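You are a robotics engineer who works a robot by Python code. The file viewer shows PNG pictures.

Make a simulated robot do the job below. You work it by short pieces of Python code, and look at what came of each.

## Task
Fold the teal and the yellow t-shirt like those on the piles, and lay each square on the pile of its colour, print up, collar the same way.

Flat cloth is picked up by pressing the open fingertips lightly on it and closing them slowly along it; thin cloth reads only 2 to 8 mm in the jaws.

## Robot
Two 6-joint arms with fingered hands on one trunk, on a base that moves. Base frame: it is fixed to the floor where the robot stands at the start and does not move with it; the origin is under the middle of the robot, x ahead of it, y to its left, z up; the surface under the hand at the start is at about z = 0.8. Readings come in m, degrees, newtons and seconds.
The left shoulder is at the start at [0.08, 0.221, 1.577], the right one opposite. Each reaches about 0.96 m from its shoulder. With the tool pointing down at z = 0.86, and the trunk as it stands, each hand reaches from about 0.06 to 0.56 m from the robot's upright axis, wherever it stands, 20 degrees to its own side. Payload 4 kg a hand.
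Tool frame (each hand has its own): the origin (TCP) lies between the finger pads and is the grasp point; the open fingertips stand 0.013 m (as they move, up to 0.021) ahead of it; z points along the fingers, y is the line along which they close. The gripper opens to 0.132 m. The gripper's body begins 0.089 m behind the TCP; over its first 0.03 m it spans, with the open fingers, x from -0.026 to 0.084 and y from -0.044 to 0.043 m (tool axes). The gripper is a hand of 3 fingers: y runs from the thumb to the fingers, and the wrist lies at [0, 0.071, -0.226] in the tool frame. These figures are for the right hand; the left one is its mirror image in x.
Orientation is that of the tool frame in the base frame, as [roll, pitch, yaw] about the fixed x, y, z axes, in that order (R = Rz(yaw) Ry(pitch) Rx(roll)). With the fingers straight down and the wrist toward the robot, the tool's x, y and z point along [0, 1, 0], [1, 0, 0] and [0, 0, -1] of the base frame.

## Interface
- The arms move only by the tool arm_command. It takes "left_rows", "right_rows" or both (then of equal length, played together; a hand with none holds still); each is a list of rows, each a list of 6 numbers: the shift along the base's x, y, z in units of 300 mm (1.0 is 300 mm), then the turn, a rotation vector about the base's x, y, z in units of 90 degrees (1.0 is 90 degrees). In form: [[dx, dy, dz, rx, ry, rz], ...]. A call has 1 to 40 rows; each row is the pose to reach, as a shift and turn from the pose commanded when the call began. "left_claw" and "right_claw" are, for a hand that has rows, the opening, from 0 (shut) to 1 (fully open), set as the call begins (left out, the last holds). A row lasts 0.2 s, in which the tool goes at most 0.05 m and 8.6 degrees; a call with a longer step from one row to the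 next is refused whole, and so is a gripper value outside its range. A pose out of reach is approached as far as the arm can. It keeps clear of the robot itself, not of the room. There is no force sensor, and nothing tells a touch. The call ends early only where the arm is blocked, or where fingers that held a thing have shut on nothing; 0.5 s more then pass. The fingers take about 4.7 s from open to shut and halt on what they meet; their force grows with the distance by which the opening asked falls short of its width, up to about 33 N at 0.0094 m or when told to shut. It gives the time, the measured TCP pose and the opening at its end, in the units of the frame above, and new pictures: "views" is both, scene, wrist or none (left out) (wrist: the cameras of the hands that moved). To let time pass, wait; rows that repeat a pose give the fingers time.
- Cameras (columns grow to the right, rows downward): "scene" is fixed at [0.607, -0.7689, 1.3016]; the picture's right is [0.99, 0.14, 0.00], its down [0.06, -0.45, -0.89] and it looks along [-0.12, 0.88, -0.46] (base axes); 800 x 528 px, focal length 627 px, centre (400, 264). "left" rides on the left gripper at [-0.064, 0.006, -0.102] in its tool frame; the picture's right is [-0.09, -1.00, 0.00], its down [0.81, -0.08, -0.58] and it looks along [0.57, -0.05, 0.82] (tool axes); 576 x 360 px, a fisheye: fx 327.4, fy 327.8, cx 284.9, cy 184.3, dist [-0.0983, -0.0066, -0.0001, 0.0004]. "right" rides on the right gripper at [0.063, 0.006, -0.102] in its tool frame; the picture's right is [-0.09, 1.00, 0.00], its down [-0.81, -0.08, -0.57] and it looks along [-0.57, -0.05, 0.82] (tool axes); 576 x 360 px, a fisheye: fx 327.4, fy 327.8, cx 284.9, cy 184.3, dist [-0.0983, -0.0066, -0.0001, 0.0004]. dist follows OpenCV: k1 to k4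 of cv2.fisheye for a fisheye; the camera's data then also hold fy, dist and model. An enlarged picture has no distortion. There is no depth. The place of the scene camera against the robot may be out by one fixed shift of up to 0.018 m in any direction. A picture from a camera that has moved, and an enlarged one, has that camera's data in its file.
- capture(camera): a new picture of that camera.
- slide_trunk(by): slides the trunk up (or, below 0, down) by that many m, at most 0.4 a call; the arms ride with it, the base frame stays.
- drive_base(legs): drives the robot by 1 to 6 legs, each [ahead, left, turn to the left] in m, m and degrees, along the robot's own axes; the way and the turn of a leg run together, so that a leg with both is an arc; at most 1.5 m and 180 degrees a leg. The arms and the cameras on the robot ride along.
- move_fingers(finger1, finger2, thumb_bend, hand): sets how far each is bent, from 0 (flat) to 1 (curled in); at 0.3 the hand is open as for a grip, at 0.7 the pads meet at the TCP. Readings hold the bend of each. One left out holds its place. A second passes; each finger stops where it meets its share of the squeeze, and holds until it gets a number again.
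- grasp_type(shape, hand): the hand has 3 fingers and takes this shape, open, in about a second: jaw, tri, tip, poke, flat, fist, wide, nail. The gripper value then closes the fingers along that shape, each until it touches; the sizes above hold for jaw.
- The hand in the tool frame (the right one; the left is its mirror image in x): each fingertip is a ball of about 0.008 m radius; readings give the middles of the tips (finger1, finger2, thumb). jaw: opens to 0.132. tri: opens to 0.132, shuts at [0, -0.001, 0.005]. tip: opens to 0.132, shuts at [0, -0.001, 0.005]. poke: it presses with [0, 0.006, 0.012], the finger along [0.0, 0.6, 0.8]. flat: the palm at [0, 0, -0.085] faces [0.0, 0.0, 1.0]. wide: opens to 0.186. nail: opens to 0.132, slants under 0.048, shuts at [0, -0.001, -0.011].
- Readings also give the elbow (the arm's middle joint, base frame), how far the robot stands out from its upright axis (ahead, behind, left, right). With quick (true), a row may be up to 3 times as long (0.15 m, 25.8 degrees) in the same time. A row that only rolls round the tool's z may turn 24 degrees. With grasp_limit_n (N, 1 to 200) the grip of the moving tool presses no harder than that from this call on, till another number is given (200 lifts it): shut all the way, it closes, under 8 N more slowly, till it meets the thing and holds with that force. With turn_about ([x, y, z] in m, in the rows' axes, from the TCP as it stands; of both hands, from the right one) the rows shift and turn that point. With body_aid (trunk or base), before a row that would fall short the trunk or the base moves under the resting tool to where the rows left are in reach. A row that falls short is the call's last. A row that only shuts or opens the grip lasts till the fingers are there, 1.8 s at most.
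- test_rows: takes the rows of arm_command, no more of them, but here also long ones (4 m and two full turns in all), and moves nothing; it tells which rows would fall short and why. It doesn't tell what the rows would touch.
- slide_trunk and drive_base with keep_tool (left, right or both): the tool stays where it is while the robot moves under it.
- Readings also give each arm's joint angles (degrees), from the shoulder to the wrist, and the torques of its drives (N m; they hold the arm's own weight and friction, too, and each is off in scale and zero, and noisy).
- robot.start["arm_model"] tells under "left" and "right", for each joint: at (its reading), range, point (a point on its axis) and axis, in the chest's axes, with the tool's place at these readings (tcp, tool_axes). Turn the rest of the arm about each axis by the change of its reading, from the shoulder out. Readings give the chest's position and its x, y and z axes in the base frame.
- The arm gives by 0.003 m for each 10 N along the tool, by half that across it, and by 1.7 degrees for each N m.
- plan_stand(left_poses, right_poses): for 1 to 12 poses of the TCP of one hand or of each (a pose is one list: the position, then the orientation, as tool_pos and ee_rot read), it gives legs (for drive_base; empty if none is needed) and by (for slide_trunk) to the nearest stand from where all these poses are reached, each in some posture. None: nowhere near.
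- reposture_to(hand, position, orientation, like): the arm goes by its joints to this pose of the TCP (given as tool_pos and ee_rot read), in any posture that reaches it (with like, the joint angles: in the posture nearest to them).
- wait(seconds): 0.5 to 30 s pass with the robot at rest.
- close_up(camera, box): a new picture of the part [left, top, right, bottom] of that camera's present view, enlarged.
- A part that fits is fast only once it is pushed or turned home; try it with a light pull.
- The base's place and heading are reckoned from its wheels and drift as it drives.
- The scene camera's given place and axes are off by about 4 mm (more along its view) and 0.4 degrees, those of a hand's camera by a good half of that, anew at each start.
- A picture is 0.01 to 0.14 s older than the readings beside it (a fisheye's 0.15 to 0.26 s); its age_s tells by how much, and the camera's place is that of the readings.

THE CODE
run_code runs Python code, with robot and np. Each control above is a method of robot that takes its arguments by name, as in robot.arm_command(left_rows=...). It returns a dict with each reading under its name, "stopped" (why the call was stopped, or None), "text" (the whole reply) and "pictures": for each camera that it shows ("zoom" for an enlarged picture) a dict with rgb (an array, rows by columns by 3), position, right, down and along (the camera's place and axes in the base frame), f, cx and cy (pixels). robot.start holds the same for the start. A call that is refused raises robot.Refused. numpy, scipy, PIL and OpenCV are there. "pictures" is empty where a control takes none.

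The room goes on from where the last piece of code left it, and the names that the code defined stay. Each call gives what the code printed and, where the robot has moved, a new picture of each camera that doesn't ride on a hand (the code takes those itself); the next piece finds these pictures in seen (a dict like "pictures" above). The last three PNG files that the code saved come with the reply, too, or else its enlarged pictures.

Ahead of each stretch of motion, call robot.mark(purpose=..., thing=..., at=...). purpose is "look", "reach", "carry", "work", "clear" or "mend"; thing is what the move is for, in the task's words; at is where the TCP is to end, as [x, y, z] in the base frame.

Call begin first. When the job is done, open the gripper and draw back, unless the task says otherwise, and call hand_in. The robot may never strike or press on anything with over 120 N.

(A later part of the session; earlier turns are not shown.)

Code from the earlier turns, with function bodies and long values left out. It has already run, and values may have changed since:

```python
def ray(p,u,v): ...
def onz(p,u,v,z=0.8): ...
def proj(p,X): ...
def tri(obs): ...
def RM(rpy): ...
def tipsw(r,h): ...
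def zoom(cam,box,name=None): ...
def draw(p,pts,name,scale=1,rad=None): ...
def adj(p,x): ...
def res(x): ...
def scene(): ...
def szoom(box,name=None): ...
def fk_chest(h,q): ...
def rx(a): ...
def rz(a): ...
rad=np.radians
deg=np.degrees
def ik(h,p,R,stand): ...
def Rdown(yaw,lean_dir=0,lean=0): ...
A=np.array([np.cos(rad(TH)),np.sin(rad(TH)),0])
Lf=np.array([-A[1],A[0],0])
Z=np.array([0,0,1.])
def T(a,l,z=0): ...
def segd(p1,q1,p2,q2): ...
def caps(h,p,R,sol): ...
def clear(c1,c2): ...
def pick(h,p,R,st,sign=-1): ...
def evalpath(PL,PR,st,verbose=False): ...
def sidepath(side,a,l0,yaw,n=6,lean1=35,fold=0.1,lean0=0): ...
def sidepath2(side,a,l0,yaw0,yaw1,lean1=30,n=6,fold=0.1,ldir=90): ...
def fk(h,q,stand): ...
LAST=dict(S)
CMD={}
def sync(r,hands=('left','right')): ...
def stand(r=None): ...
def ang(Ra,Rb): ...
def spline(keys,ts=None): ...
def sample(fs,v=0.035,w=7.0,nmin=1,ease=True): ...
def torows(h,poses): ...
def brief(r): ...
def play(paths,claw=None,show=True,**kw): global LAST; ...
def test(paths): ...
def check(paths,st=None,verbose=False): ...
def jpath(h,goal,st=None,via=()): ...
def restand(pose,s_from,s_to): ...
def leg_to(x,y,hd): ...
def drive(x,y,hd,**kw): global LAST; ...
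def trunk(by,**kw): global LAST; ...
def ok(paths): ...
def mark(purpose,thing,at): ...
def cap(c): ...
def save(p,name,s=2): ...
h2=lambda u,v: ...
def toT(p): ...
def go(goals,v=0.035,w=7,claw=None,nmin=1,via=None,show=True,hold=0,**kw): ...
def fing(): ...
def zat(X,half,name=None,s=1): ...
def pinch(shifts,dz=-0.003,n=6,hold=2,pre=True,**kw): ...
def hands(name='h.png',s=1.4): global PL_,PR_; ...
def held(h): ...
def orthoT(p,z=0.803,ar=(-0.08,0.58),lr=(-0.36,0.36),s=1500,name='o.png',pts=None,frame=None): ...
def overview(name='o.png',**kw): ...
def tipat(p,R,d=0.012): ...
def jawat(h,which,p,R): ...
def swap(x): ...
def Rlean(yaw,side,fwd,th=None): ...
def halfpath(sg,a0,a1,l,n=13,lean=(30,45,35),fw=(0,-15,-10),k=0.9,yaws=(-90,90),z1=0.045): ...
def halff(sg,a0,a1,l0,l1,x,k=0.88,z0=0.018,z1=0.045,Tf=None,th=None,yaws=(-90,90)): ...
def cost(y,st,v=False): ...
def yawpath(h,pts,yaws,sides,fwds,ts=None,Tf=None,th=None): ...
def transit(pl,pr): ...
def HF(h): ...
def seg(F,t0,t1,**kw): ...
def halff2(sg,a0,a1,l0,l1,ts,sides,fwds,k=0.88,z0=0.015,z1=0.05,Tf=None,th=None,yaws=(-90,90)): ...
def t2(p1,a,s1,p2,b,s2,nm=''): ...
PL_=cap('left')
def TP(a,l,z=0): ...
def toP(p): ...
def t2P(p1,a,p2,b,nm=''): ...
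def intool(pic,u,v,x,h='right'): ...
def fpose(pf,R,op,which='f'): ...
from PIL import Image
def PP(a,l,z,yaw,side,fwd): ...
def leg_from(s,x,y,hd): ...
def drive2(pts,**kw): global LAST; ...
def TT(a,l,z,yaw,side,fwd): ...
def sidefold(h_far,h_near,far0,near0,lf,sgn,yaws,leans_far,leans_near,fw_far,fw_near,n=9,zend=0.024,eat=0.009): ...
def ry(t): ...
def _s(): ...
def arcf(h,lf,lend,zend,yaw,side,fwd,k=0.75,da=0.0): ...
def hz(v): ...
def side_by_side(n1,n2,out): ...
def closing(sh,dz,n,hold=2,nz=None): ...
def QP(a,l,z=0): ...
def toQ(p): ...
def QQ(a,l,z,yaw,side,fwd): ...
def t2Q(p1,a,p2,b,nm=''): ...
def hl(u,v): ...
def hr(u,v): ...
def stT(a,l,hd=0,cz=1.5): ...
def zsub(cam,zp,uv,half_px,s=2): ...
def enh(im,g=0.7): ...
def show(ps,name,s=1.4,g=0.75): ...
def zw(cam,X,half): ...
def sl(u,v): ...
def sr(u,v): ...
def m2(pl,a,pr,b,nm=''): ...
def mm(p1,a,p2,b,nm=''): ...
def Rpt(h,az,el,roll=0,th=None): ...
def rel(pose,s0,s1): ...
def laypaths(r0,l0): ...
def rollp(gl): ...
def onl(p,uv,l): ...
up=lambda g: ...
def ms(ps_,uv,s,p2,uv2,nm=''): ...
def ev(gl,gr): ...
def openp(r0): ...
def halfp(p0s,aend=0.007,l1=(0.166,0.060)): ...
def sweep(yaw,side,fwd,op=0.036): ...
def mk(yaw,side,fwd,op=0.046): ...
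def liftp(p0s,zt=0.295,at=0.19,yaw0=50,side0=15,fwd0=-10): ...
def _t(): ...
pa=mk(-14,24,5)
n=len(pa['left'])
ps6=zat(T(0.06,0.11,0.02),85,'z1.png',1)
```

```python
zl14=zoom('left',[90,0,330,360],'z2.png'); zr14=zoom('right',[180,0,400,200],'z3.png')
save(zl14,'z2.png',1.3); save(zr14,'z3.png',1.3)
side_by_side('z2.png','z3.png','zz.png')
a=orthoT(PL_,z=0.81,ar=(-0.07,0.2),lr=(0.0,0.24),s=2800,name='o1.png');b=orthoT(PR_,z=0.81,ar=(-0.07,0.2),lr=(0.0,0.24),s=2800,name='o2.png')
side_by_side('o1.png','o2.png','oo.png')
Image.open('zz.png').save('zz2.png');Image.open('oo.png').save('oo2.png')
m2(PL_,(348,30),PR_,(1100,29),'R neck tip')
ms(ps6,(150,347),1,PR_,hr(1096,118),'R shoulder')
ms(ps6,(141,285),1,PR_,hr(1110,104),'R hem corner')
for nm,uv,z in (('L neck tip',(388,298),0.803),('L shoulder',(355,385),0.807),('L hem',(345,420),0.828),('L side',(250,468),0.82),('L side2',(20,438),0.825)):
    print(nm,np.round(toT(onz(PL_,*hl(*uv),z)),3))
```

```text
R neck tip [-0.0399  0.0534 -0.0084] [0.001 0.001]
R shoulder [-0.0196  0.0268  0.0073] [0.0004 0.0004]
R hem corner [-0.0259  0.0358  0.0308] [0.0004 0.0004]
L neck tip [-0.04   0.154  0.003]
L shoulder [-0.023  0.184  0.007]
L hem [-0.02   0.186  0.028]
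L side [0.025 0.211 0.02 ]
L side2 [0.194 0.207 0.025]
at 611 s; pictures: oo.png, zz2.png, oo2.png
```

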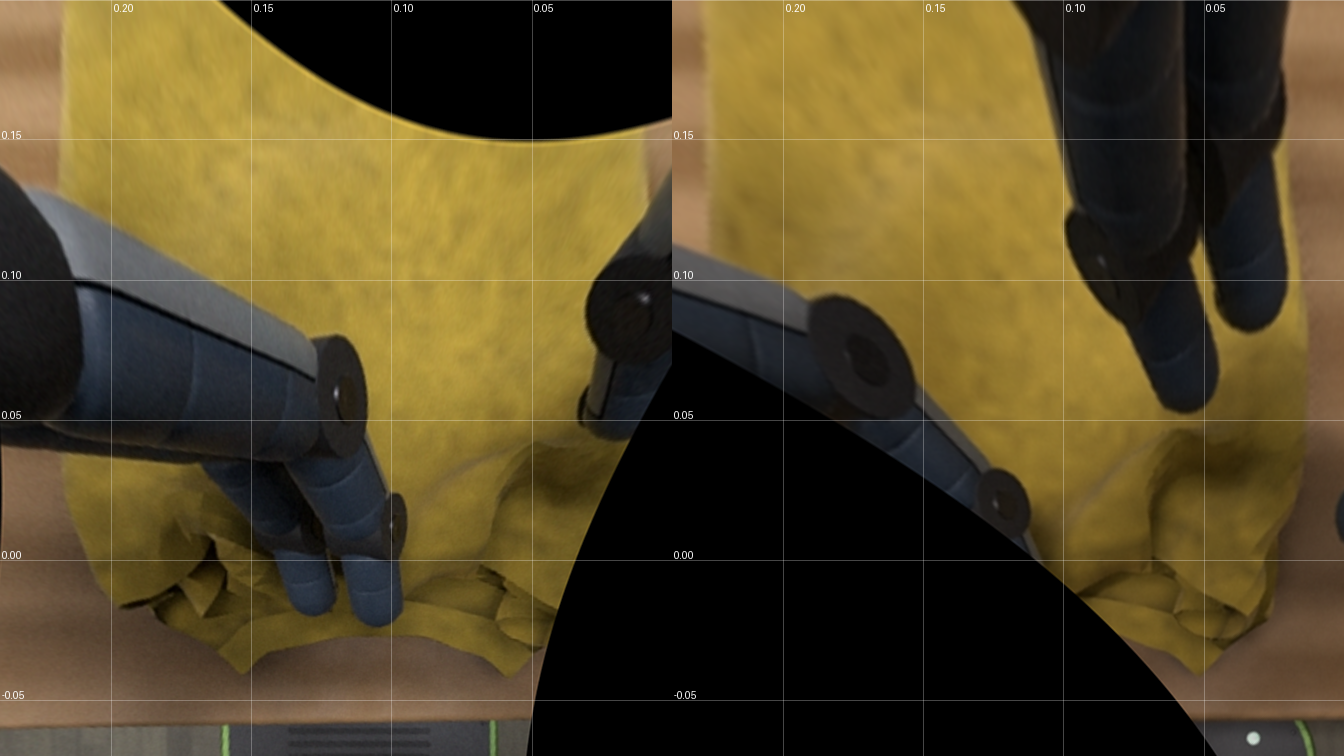

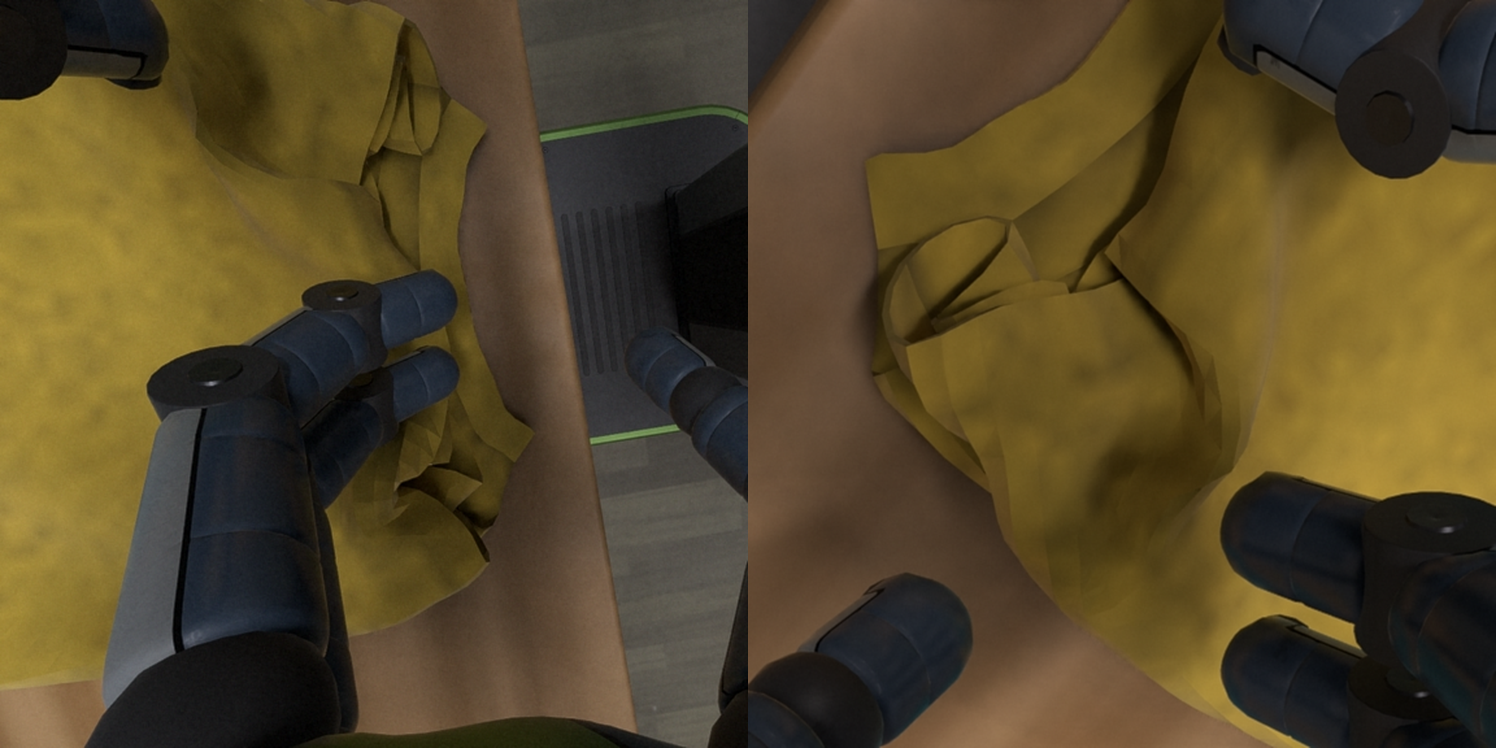

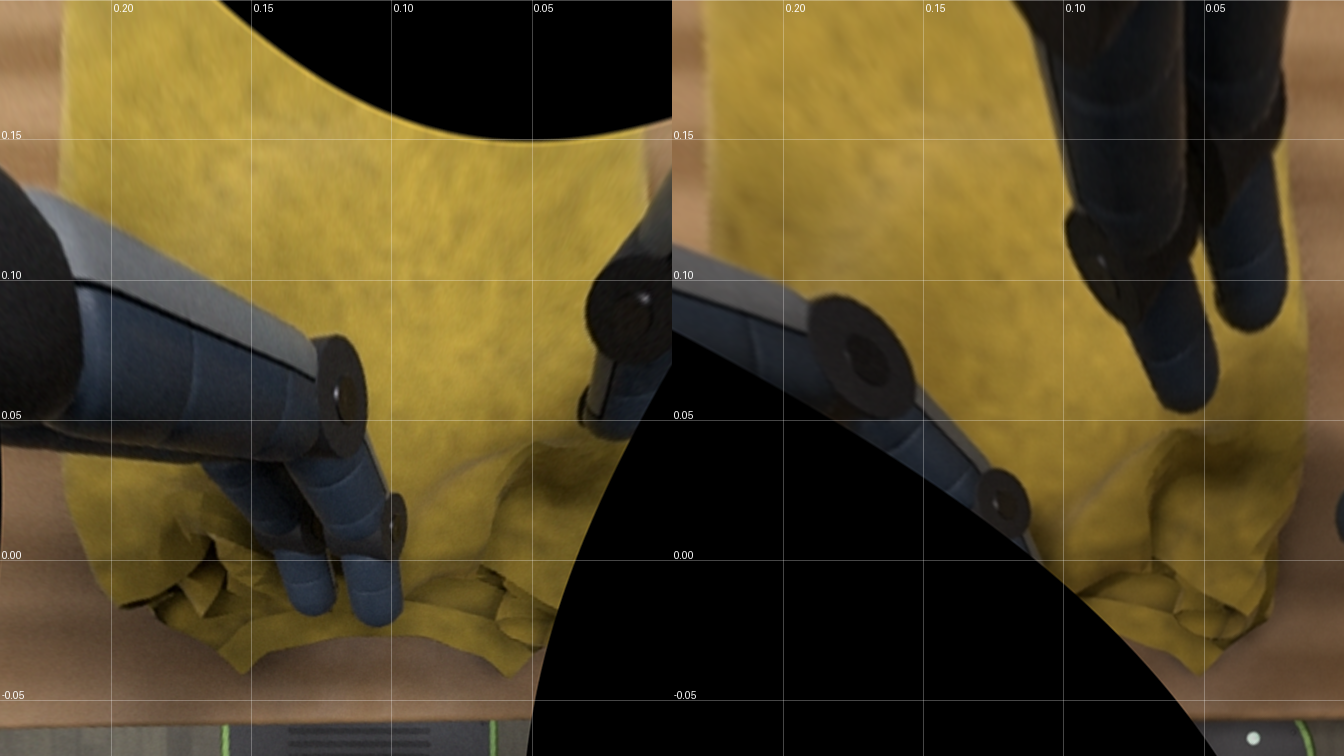

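```python
RL=Rlean(-51,15,-9); RR=Rlean(51,-15,-9)
gl=fpose(T(-0.016,0.206,0.0075),RL,0.052,'t'); gr=fpose(T(-0.015,0.0115,0.0075),RR,0.052,'t')
for g in (gl,gr): print(np.round(toT(g[0]),3),[np.round(toT(g[0]+g[1]@[x,0.034,0.005]),3).tolist() for x in (-0.012,0.012)])
print(evalpath([gl,(gl[0]+hz(RL[:,1])*0.016,RL)],[gr,(gr[0]+hz(RR[:,1])*0.016,RR)],stand()))
p,R=CMD['left']
fl=spline([CMD['left'],(p+Z*0.022+Lf*0.012,Rlean(-22,22,2)),(gl[0]+Z*0.04-A*0.008-Lf*0.004,Rlean(-46,16,-7)),(gl[0]+Z*0.018,RL)],[0,0.25,0.78,1])
fr=spline([CMD['right'],(CMD['right'][0]-Z*0.002,CMD['right'][1]),(gr[0]+Z*0.036-Lf*0.003,RR),(gr[0]+Z*0.018,RR)],[0,0.35,0.75,1])
pa=sample({'left':fl,'right':fr},0.022,6); print(len(pa['left']),check(pa)); assert ok(pa)
mark('reach','yellow t-shirt: the packet by its open corners',gr[0])
play(pa,claw={'left':0.052,'right':0.052})
hands(); ps6=zat(T(0.06,0.11,0.02),85,'z1.png',1)
```

```text
[0.005 0.181 0.022] [[0.017, 0.147, 0.028], [0.035, 0.162, 0.027]]
[0.006 0.036 0.022] [[0.036, 0.055, 0.027], [0.018, 0.07, 0.028]]
(np.float64(42.7), np.float64(0.022), np.float64(2.2))
9 (np.float64(37.0), np.float64(0.017), np.float64(4.8))
t 613.4 stopped None base [0.0643, 0.4295, -8.2] chest z 1.57
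  left [0.2863, 0.462, 0.84] [162.9, 2.5, 30.2] w 0.0517 err mm [-0.3, -0.6, 0.3] 0.3 q [-46.9, -22.1, 0.0, 95.9, 0.5, -96.7, -5.0]
  right [0.2664, 0.3191, 0.8404] [162.6, -2.6, 133.2] w 0.0517 err mm [-0.3, 0.0, 0.7] 0.2 q [-41.9, -24.4, 0.0, 97.4, -1.4, -95.7, -10.1]
at 613 s; pictures: scene, h.png, z1.png
```

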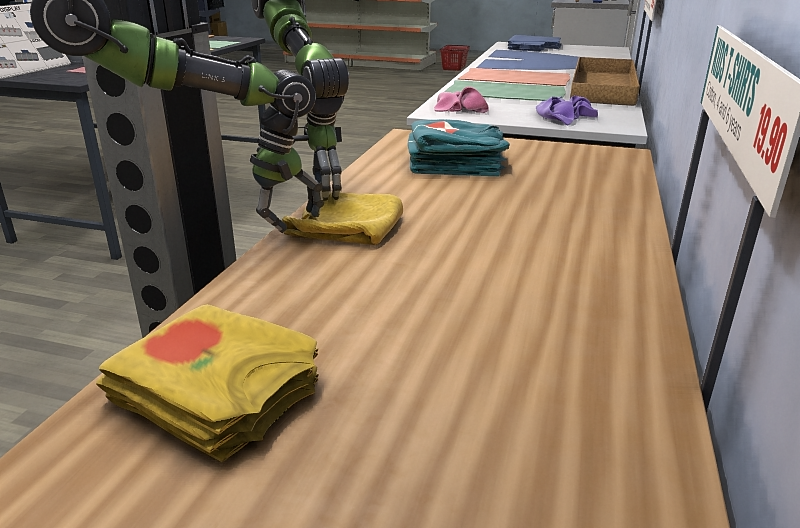

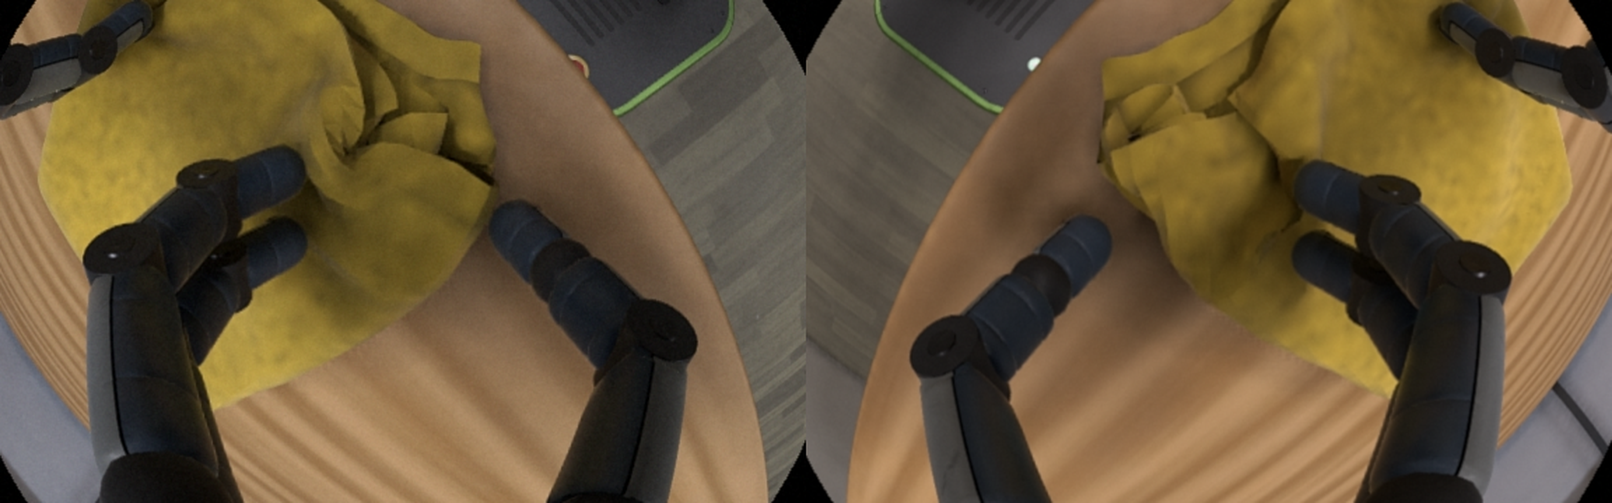

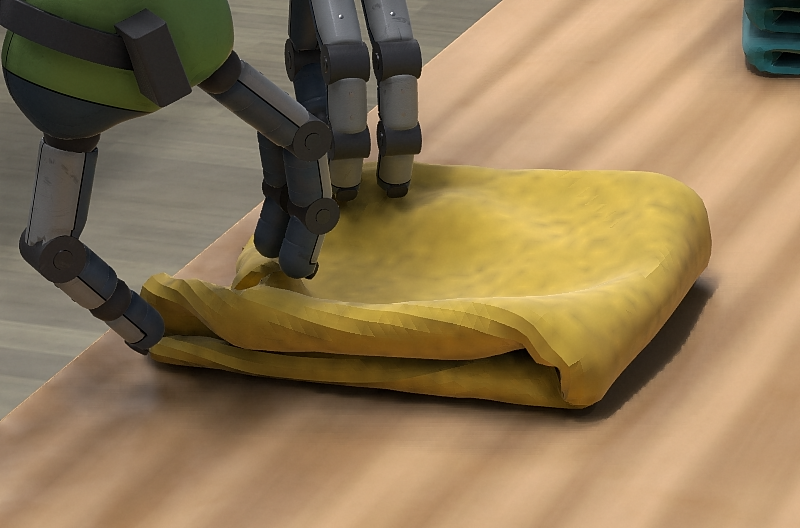

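```python
go({'left':(gl[0]-Z*0.0005,RL),'right':(gr[0]-Z*0.0005,RR)},v=0.012,show=False)
print([np.round(toT(x),4).tolist() for h in ('left','right') for x in tipsw(LAST,h)])
closing({'left':hz(RL[:,1])*0.015,'right':hz(RR[:,1])*0.015},-0.005,10,nz=6)
print(held('left'),held('right'),LAST['left_bend'],LAST['right_bend'])
print([np.round(toT(x),4).tolist() for h in ('left','right') for x in tipsw(LAST,h)])
hands(); ps6=zat(T(0.06,0.11,0.02),85,'z1.png',1)
```

```text
[[0.0155, 0.1476, 0.0295], [0.035, 0.1626, 0.0285], [-0.0164, 0.205, 0.0105], [0.017, 0.0689, 0.0302], [0.036, 0.0553, 0.0288], [-0.0148, 0.0116, 0.0102]]
t 617.2 stopped None base [0.0643, 0.4295, -8.2] chest z 1.5701
  left [0.2944, 0.4484, 0.8186] [162.5, 2.5, 30.2] w 0.0053 err mm [0.0, -1.4, 2.4] 0.2 q [-47.1, -18.7, 0.0, 89.6, 0.7, -93.5, -4.9]
  right [0.2784, 0.3304, 0.8185] [162.2, -2.6, 133.2] w 0.0011 err mm [0.6, 1.2, 2.3] 0.5 q [-42.6, -20.9, 0.0, 91.2, -1.1, -92.5, -9.4]
0.0197 0.0169 [0.69, 0.68, 0.69] [0.69, 0.69, 0.71]
[[0.0118, 0.1519, 0.0157], [0.0317, 0.1661, 0.0177], [0.0091, 0.1741, 0.0134], [0.0126, 0.0649, 0.0161], [0.0323, 0.0516, 0.0168], [0.0122, 0.045, 0.0135]]
at 617 s; pictures: scene, h.png, z1.png
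```

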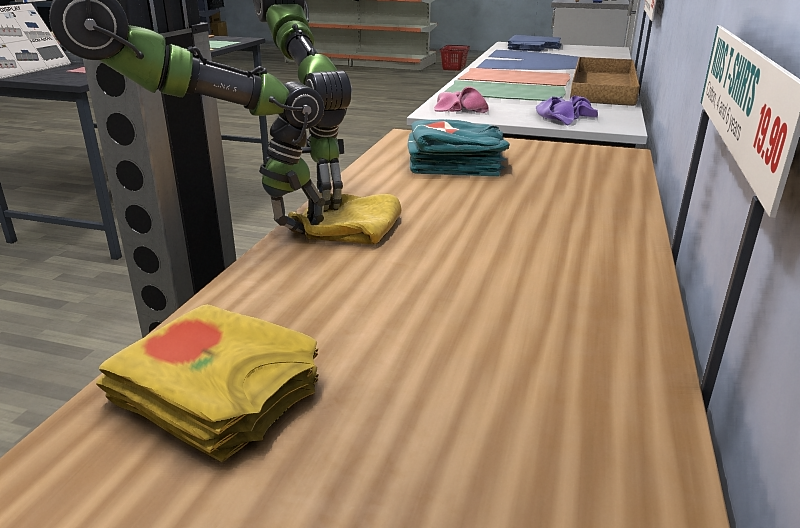

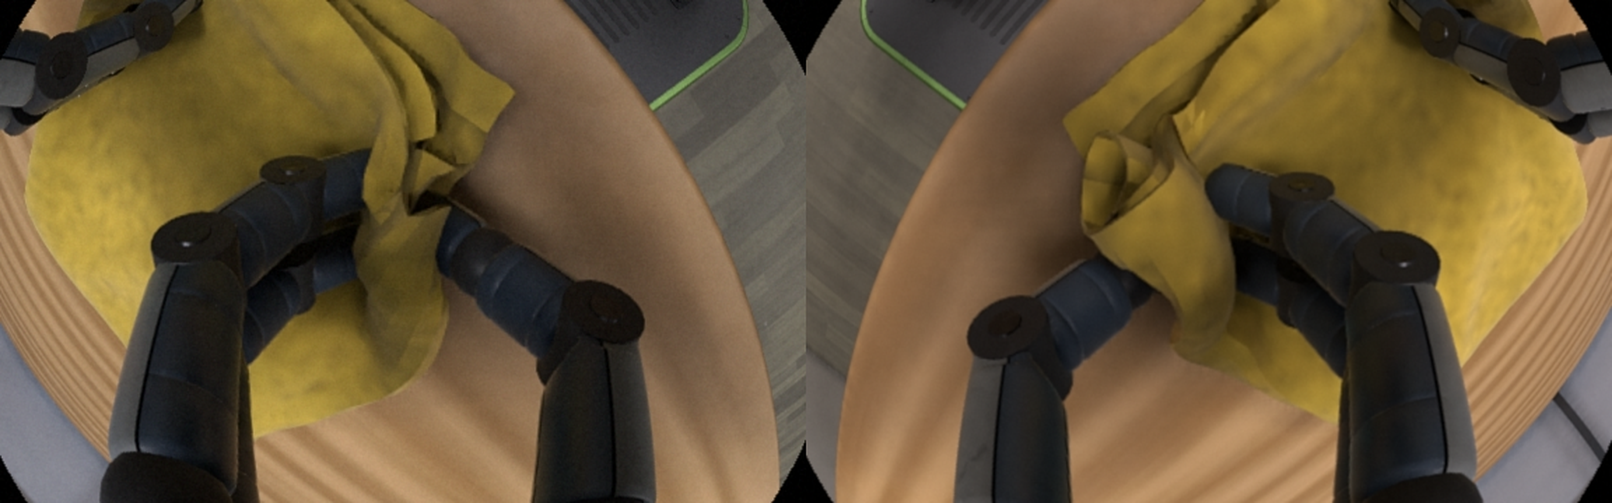

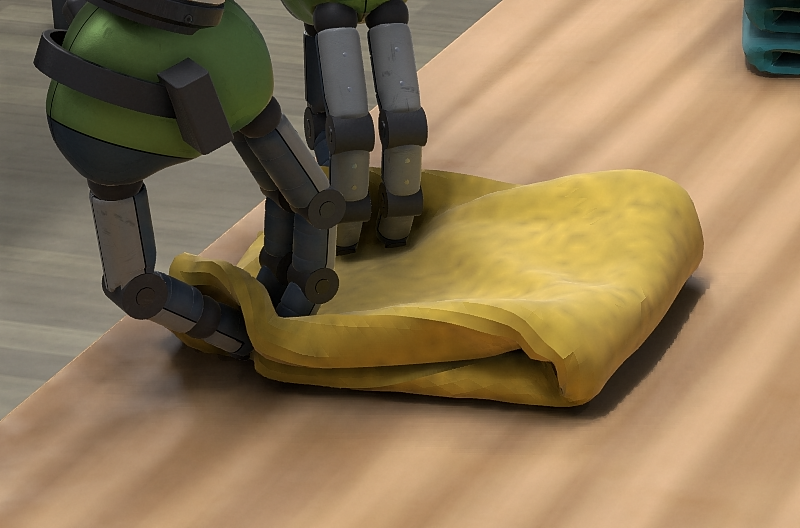

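```python
PLIFT=liftp({h:CMD[h][0] for h in CMD},zt=0.295,at=0.19,yaw0=51,side0=15,fwd0=-9)
print(len(PLIFT['left']),check(PLIFT)); assert ok(PLIFT)
for i,x in enumerate(PLIFT['left']): print(i,np.round(toT(x[0]),3))
k=[i for i,x in enumerate(PLIFT['left']) if toT(x[0])[2]>0.085][0]+1
mark('carry','yellow t-shirt: to the yellow pile',(0.35,-0.26,0.89))
play({h:PLIFT[h][:k] for h in PLIFT}); print(held('left'),held('right'))
hands(); ps6=zat(T(0.06,0.11,0.04),95,'z1.png',1)
```

```text
14 (np.float64(16.8), np.float64(0.038), np.float64(6.4))
0 [0.015 0.17  0.029]
1 [0.02  0.17  0.052]
2 [0.026 0.17  0.07 ]
3 [0.035 0.17  0.09 ]
4 [0.05  0.17  0.113]
5 [0.067 0.17  0.134]
6 [0.085 0.17  0.155]
7 [0.104 0.17  0.175]
8 [0.123 0.17  0.194]
9 [0.143 0.17  0.212]
10 [0.161 0.17  0.233]
11 [0.175 0.17  0.257]
12 [0.186 0.17  0.282]
13 [0.19  0.17  0.295]
t 618.6 stopped None base [0.0643, 0.4295, -8.2] chest z 1.57
  left [0.3151, 0.4469, 0.8907] [143.8, 5.3, 39.7] w 0.0057 err mm [-0.4, 0.2, 0.8] 0.2 q [-40.0, -31.1, 0.0, 107.8, 5.3, -80.8, -3.1]
  right [0.2989, 0.3265, 0.8914] [143.7, -5.6, 124.2] w 0.0011 err mm [0.0, 0.4, 1.5] 0.4 q [-32.7, -32.8, 0.0, 108.7, 4.9, -80.5, -11.0]
0.02 0.0169
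at 619 s; pictures: scene, h.png, z1.png
```

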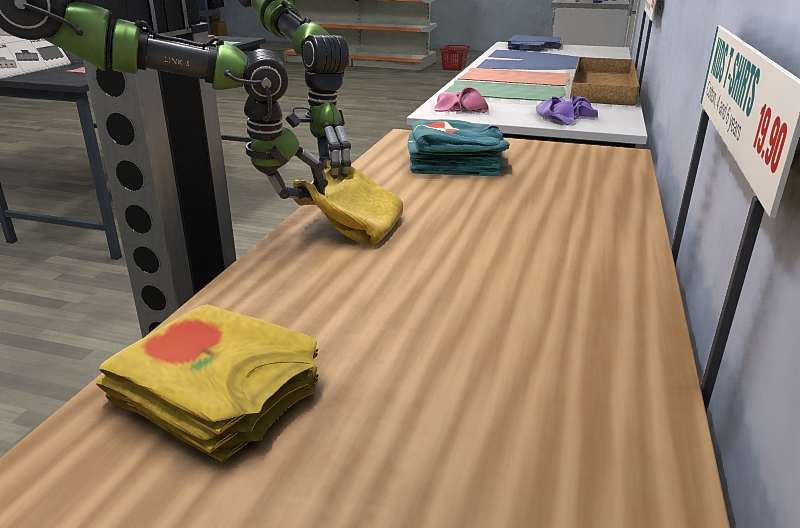

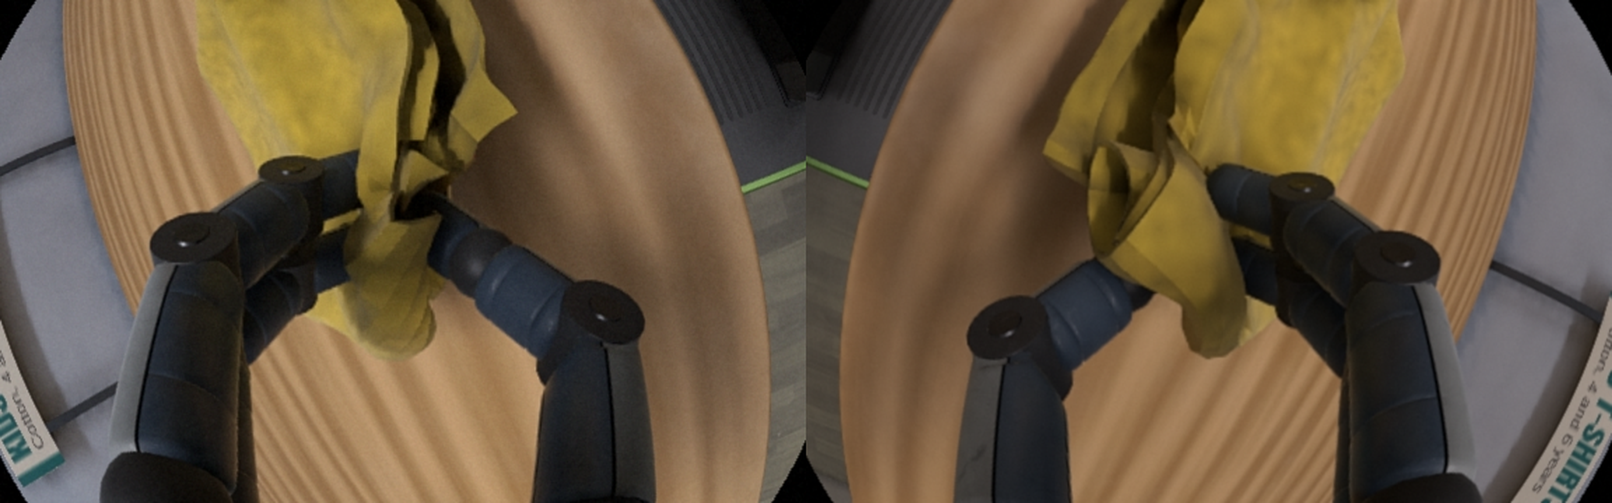

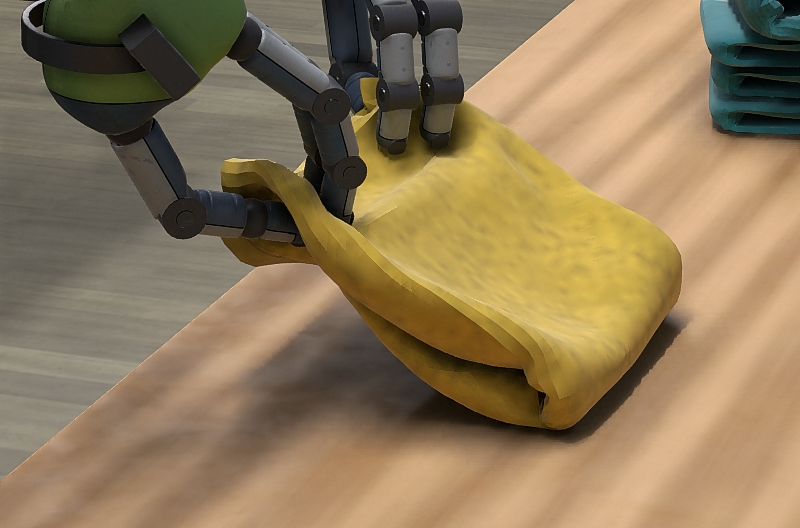

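```python
pa={h:PLIFT[h][k:] for h in PLIFT}; assert ok(pa)
play(pa); print(held('left'),held('right'))
hands(); ps6=zat(T(0.17,0.11,0.2),130,'z1.png',1)
psP=zat(np.array([0.30,-0.17,0.84]),135,'z2.png',1)
```

```text
t 622.3 stopped None base [0.0643, 0.4295, -8.2] chest z 1.57
  left [0.4681, 0.4239, 1.0954] [125.0, 28.6, 66.6] w 0.0065 err mm [-0.3, -0.5, 0.4] 0.3 q [-13.0, -26.1, 0.0, 129.7, 28.2, -88.0, 4.7]
  right [0.4509, 0.3041, 1.0957] [124.5, -28.1, 97.3] w 0.0011 err mm [0.0, 0.2, 0.7] 0.6 q [-7.1, -26.8, 0.0, 130.1, 29.2, -90.3, -1.1]
0.0184 0.0162
at 623 s; pictures: scene, h.png, z1.png, z2.png
```

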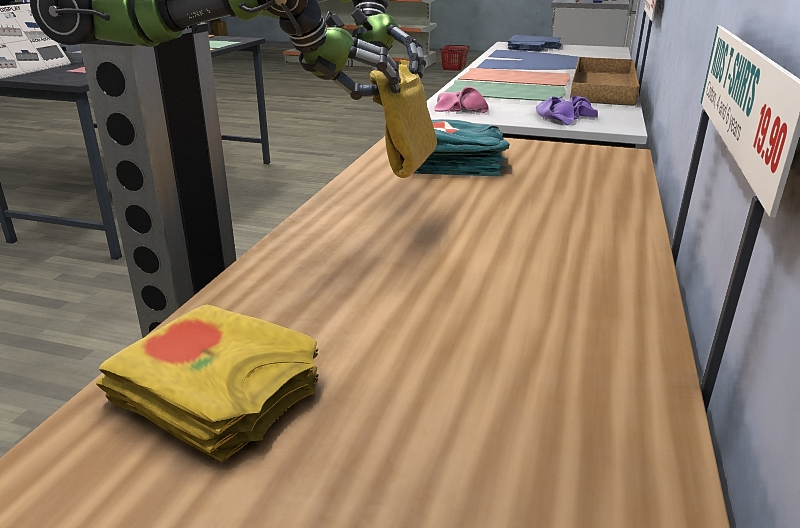

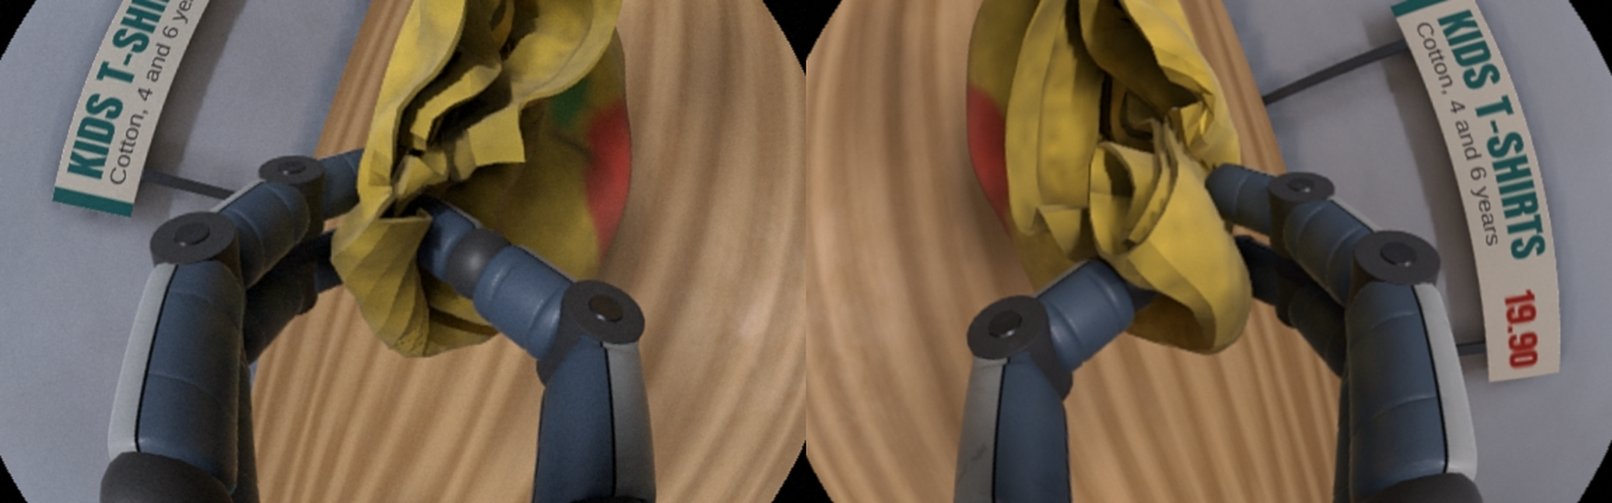

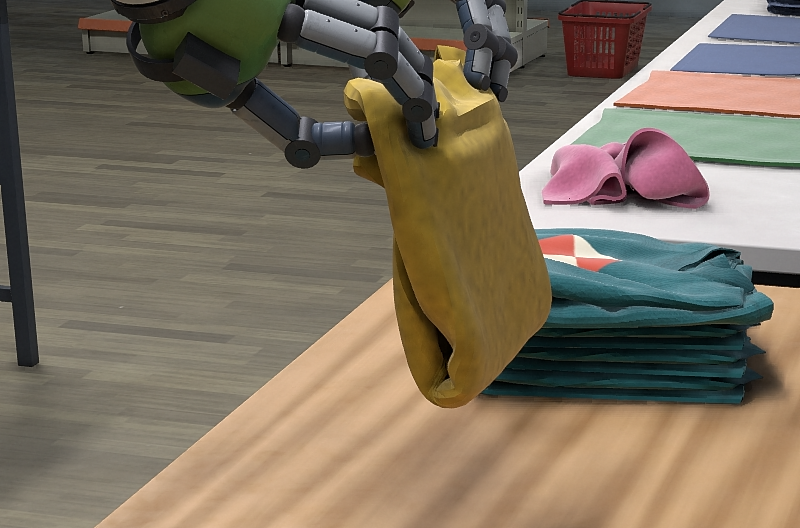

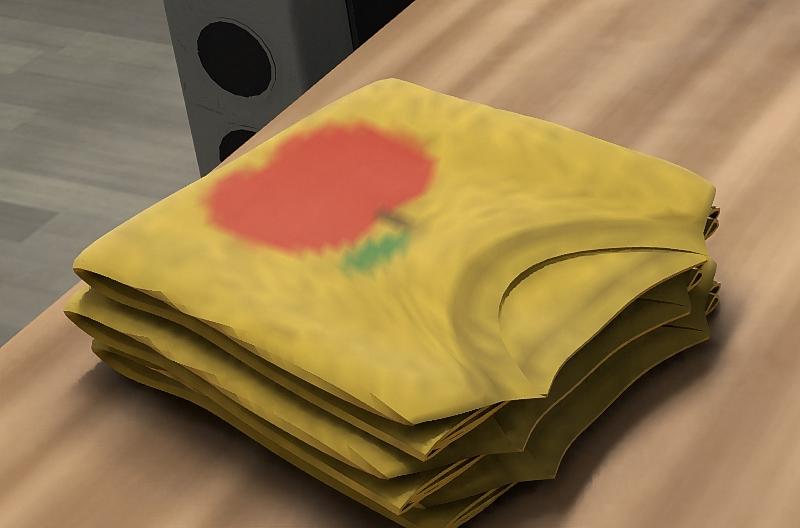

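```python
cs={}
for nm,uv,z in (('fold L',(392,78),0.858),('fold R',(73,266),0.855),('sh L',(717,192),0.855),('sh R',(412,422),0.856),('neck L',(708,258),0.855),('neck R',(546,396),0.855),('leaf tip',(345,270),0.858),('stem',(385,215),0.858),('apple bottom',(262,170),0.858)):
    cs[nm]=onz(psP,*uv,z); print(nm,np.round(cs[nm],3))
d=(cs['sh L']+cs['sh R']-cs['fold L']-cs['fold R']); print(deg(np.arctan2(d[1],d[0])),np.linalg.norm(d)/2)
d=cs['fold L']-cs['fold R']; print(deg(np.arctan2(d[1],d[0]))-90,np.linalg.norm(d))
d=cs['sh L']-cs['sh R']; print(deg(np.arctan2(d[1],d[0]))-90,np.linalg.norm(d))
def onl(p,u,v,l):
    o=np.array(p['position']); dd=ray(p,u,v); dd=dd[1] if isinstance(dd,tuple) else dd
    t=(l-toT(o)[1])/(dd@Lf); return o+dd*t
print('bottom R',np.round(toT(onl(ps6,448,407,0.015)),3),'bottom L',np.round(toT(onl(ps6,548,318,0.19)),3))
print('R thumb',np.round(toT(tipsw(LAST,'right')[2]),3),np.round(proj(ps6,tipsw(LAST,'right')[2]),0))
Y0=np.array([0.216,-0.140,0.8]); YH=-22.0
def setY():
    global YA,YL
    YA=np.array([np.cos(rad(YH)),np.sin(rad(YH)),0]); YL=np.array([-YA[1],YA[0],0])
setY()
def YP(a,l,z=0): return Y0+YA*a+YL*l+Z*z
def toY(p): d=np.array(p)-Y0; return np.array([d@YA,d@YL,d[2]])
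for nm in cs: print(nm,np.round(toY(cs[nm]),3))
def _t():
    for D in (0.32,0.335,0.35,0.365):
        s0=YP(-D,0.0); st=(s0[0],s0[1],YH,1.57)
        fs={};f2={}
        for h,s in (('left',1),('right',-1)):
            pts=[YP(0.40-D,s*0.0605,0.295)]+[YP(a,s*0.0605,z) for a,z in ((0,0.26),(-0.025,0.228),(0.03,0.2),(0.09,0.162),(0.14,0.12),(0.165,0.092))]
            fs[h]=yawpath(h,pts,s*np.array([0,0,0,8,24,40,52]),s*np.array([33,32,30,31,33,34,40]),[-50,-50,-48,-45,-36,-24,-6],ts=[0,0.2,0.32,0.48,0.68,0.87,1],th=YH)
            f2[h]=yawpath(h,[pts[-1],YP(0.18,s*0.078,0.093),YP(0.2,s*0.103,0.094),YP(0.205,s*0.125,0.12),YP(0.19,s*0.12,0.17)],s*np.array([52,52,54,60,72]),s*np.array([40,39,37,32,24]),[-6,-6,-8,-12,-16],th=YH)
        print(D,np.array(check(sample(fs,0.025,6),st)).tolist(),np.array(check(sample(f2,0.02,6),st)).tolist(),np.round(toT(s0),3))
_t()
```

```text
fold L [ 0.248 -0.053  0.858]
fold R [ 0.178 -0.209  0.855]
sh L [ 0.424 -0.119  0.855]
sh R [ 0.353 -0.279  0.856]
neck L [ 0.433 -0.166  0.855]
neck R [ 0.396 -0.258  0.855]
leaf tip [ 0.291 -0.199  0.858]
stem [ 0.291 -0.161  0.858]
apple bottom [ 0.224 -0.136  0.858]
-21.283566428470095 0.18826297088687405
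-23.98720977270689 0.17094730240403086
-23.95343390988674 0.17529498090097734
bottom R [0.227 0.015 0.147] bottom L [0.243 0.19  0.151]
R thumb [0.188 0.052 0.29 ] [402. 134.]
fold L [-0.003  0.093  0.058]
fold R [-0.009 -0.078  0.055]
sh L [0.185 0.097 0.055]
sh R [ 0.179 -0.078  0.056]
neck L [0.211 0.057 0.055]
neck R [ 0.211 -0.042  0.055]
leaf tip [ 0.092 -0.027  0.058]
stem [0.078 0.009 0.058]
apple bottom [0.006 0.007 0.058]
0.32 [15.0, 0.042, 8.8] [24.0, 0.065, 10.9] [-0.289 -0.35   0.   ]
0.335 [15.9, 0.042, 9.8] [21.5, 0.065, 11.9] [-0.304 -0.346  0.   ]
0.35 [16.7, 0.042, 10.9] [9.7, 0.065, 13.9] [-0.318 -0.342  0.   ]
0.365 [13.1, 0.042, 13.2] [-99, -1, 999] [-0.333 -0.339  0.   ]
at 623 s; pictures: none, as the robot has not moved
```

```python
tg=YP(-0.335,0.013,0)
mark('carry','yellow t-shirt: to the yellow pile',YP(0.065,-0.058,0.295))
drive2([(tg[0],tg[1],-22.3)])
print(held('left'),held('right'),[np.round(toY(CMD[h][0]),3) for h in CMD])
hands(); ps6=zat(YP(0.08,0.0,0.15),260,'z1.png',1)
```

```text
legs [[-0.035, -0.458, -14.1]]
t 626.6 stopped None base [-0.0892, -0.0003, -22.6] chest z 1.57
  left [0.3001, -0.1084, 1.0952] [124.9, 28.7, 52.4] w 0.0065 err mm [0.0, 0.0, 0.0] 0.0 q [-13.0, -26.1, 0.0, 129.7, 28.1, -87.8, 4.7]
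  right [0.2542, -0.2204, 1.0957] [124.5, -28.0, 83.3] w 0.0011 err mm [0.0, 0.0, 0.0] 0.0 q [-7.0, -26.8, 0.0, 130.1, 29.3, -90.3, -1.3]
0.0181 0.0169 [array([0.066, 0.061, 0.295]), array([ 0.066, -0.06 ,  0.296])]
at 627 s; pictures: scene, h.png, z1.png
```

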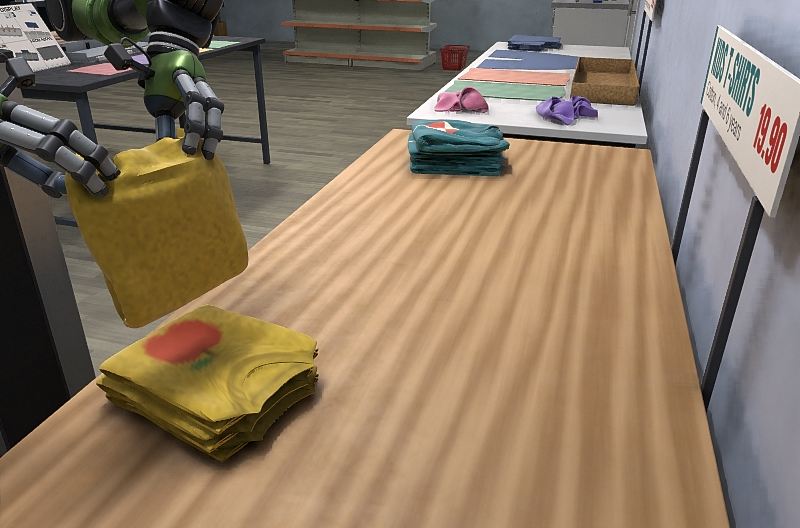

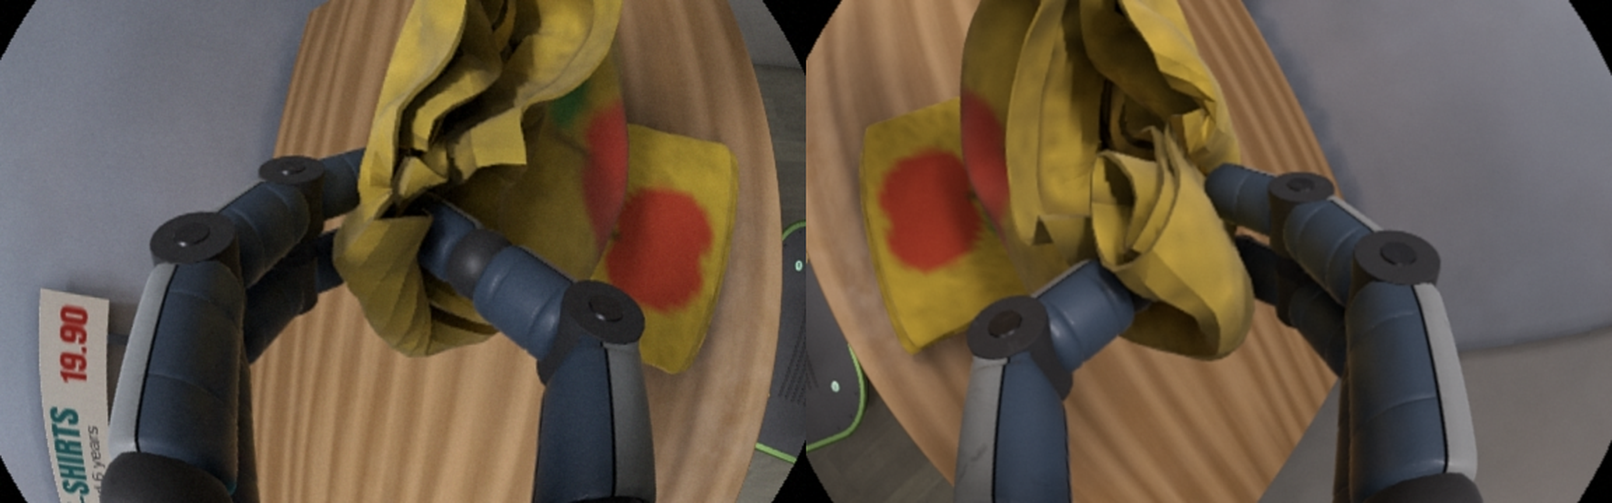

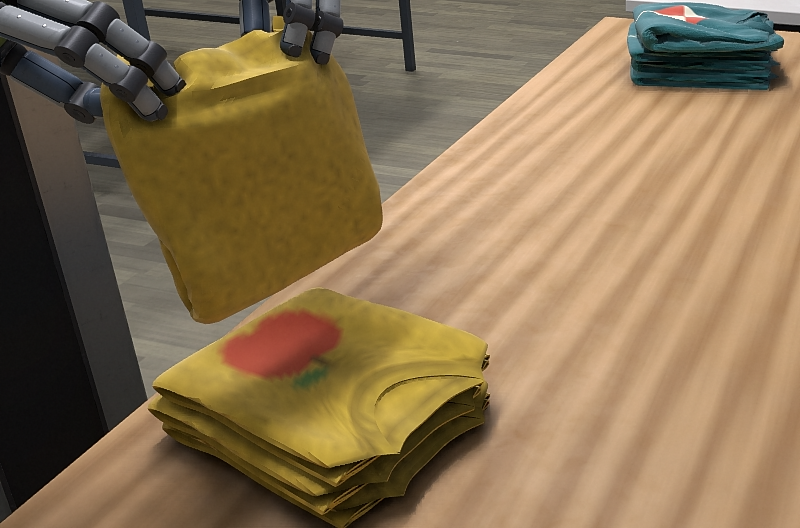

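```python
def t2Y(p1,a,p2,b,nm=''):
    X,e=tri([(p1,*a),(p2,*b)]); print(nm,np.round(toY(X),4),e); return X
orthoT(PL_,z=0.857,ar=(-0.06,0.16),lr=(-0.13,0.13),s=2800,name='o1.png',frame=(Y0,YA,YL))
orthoT(PR_,z=0.857,ar=(-0.06,0.16),lr=(-0.13,0.13),s=2800,name='o2.png',frame=(Y0,YA,YL))
side_by_side('o1.png','o2.png','oo.png')
zl14=zoom('left',[400,75,560,280],'z2.png'); zr14=zoom('right',[20,55,180,265],'z3.png')
save(zl14,'z2.png',1.3); save(zr14,'z3.png',1.3)
side_by_side('z2.png','z3.png','zz.png')
orthoT(psP,z=0.857,ar=(-0.06,0.24),lr=(-0.13,0.13),s=2800,name='o3.png',frame=(Y0,YA,YL))
Image.open('zz.png').save('zz2.png');Image.open('oo.png').save('oo2.png');Image.open('o3.png').save('o32.png')
for h in ('left','right'): print(h,[np.round(proj(ps6,x),0).tolist() for x in tipsw(LAST,h)])
```

```text
left [[307.0, 49.0], [335.0, 55.0], [307.0, 64.0]]
right [[191.0, 86.0], [172.0, 111.0], [175.0, 109.0]]
at 627 s; pictures: zz2.png, oo2.png, o32.png
```

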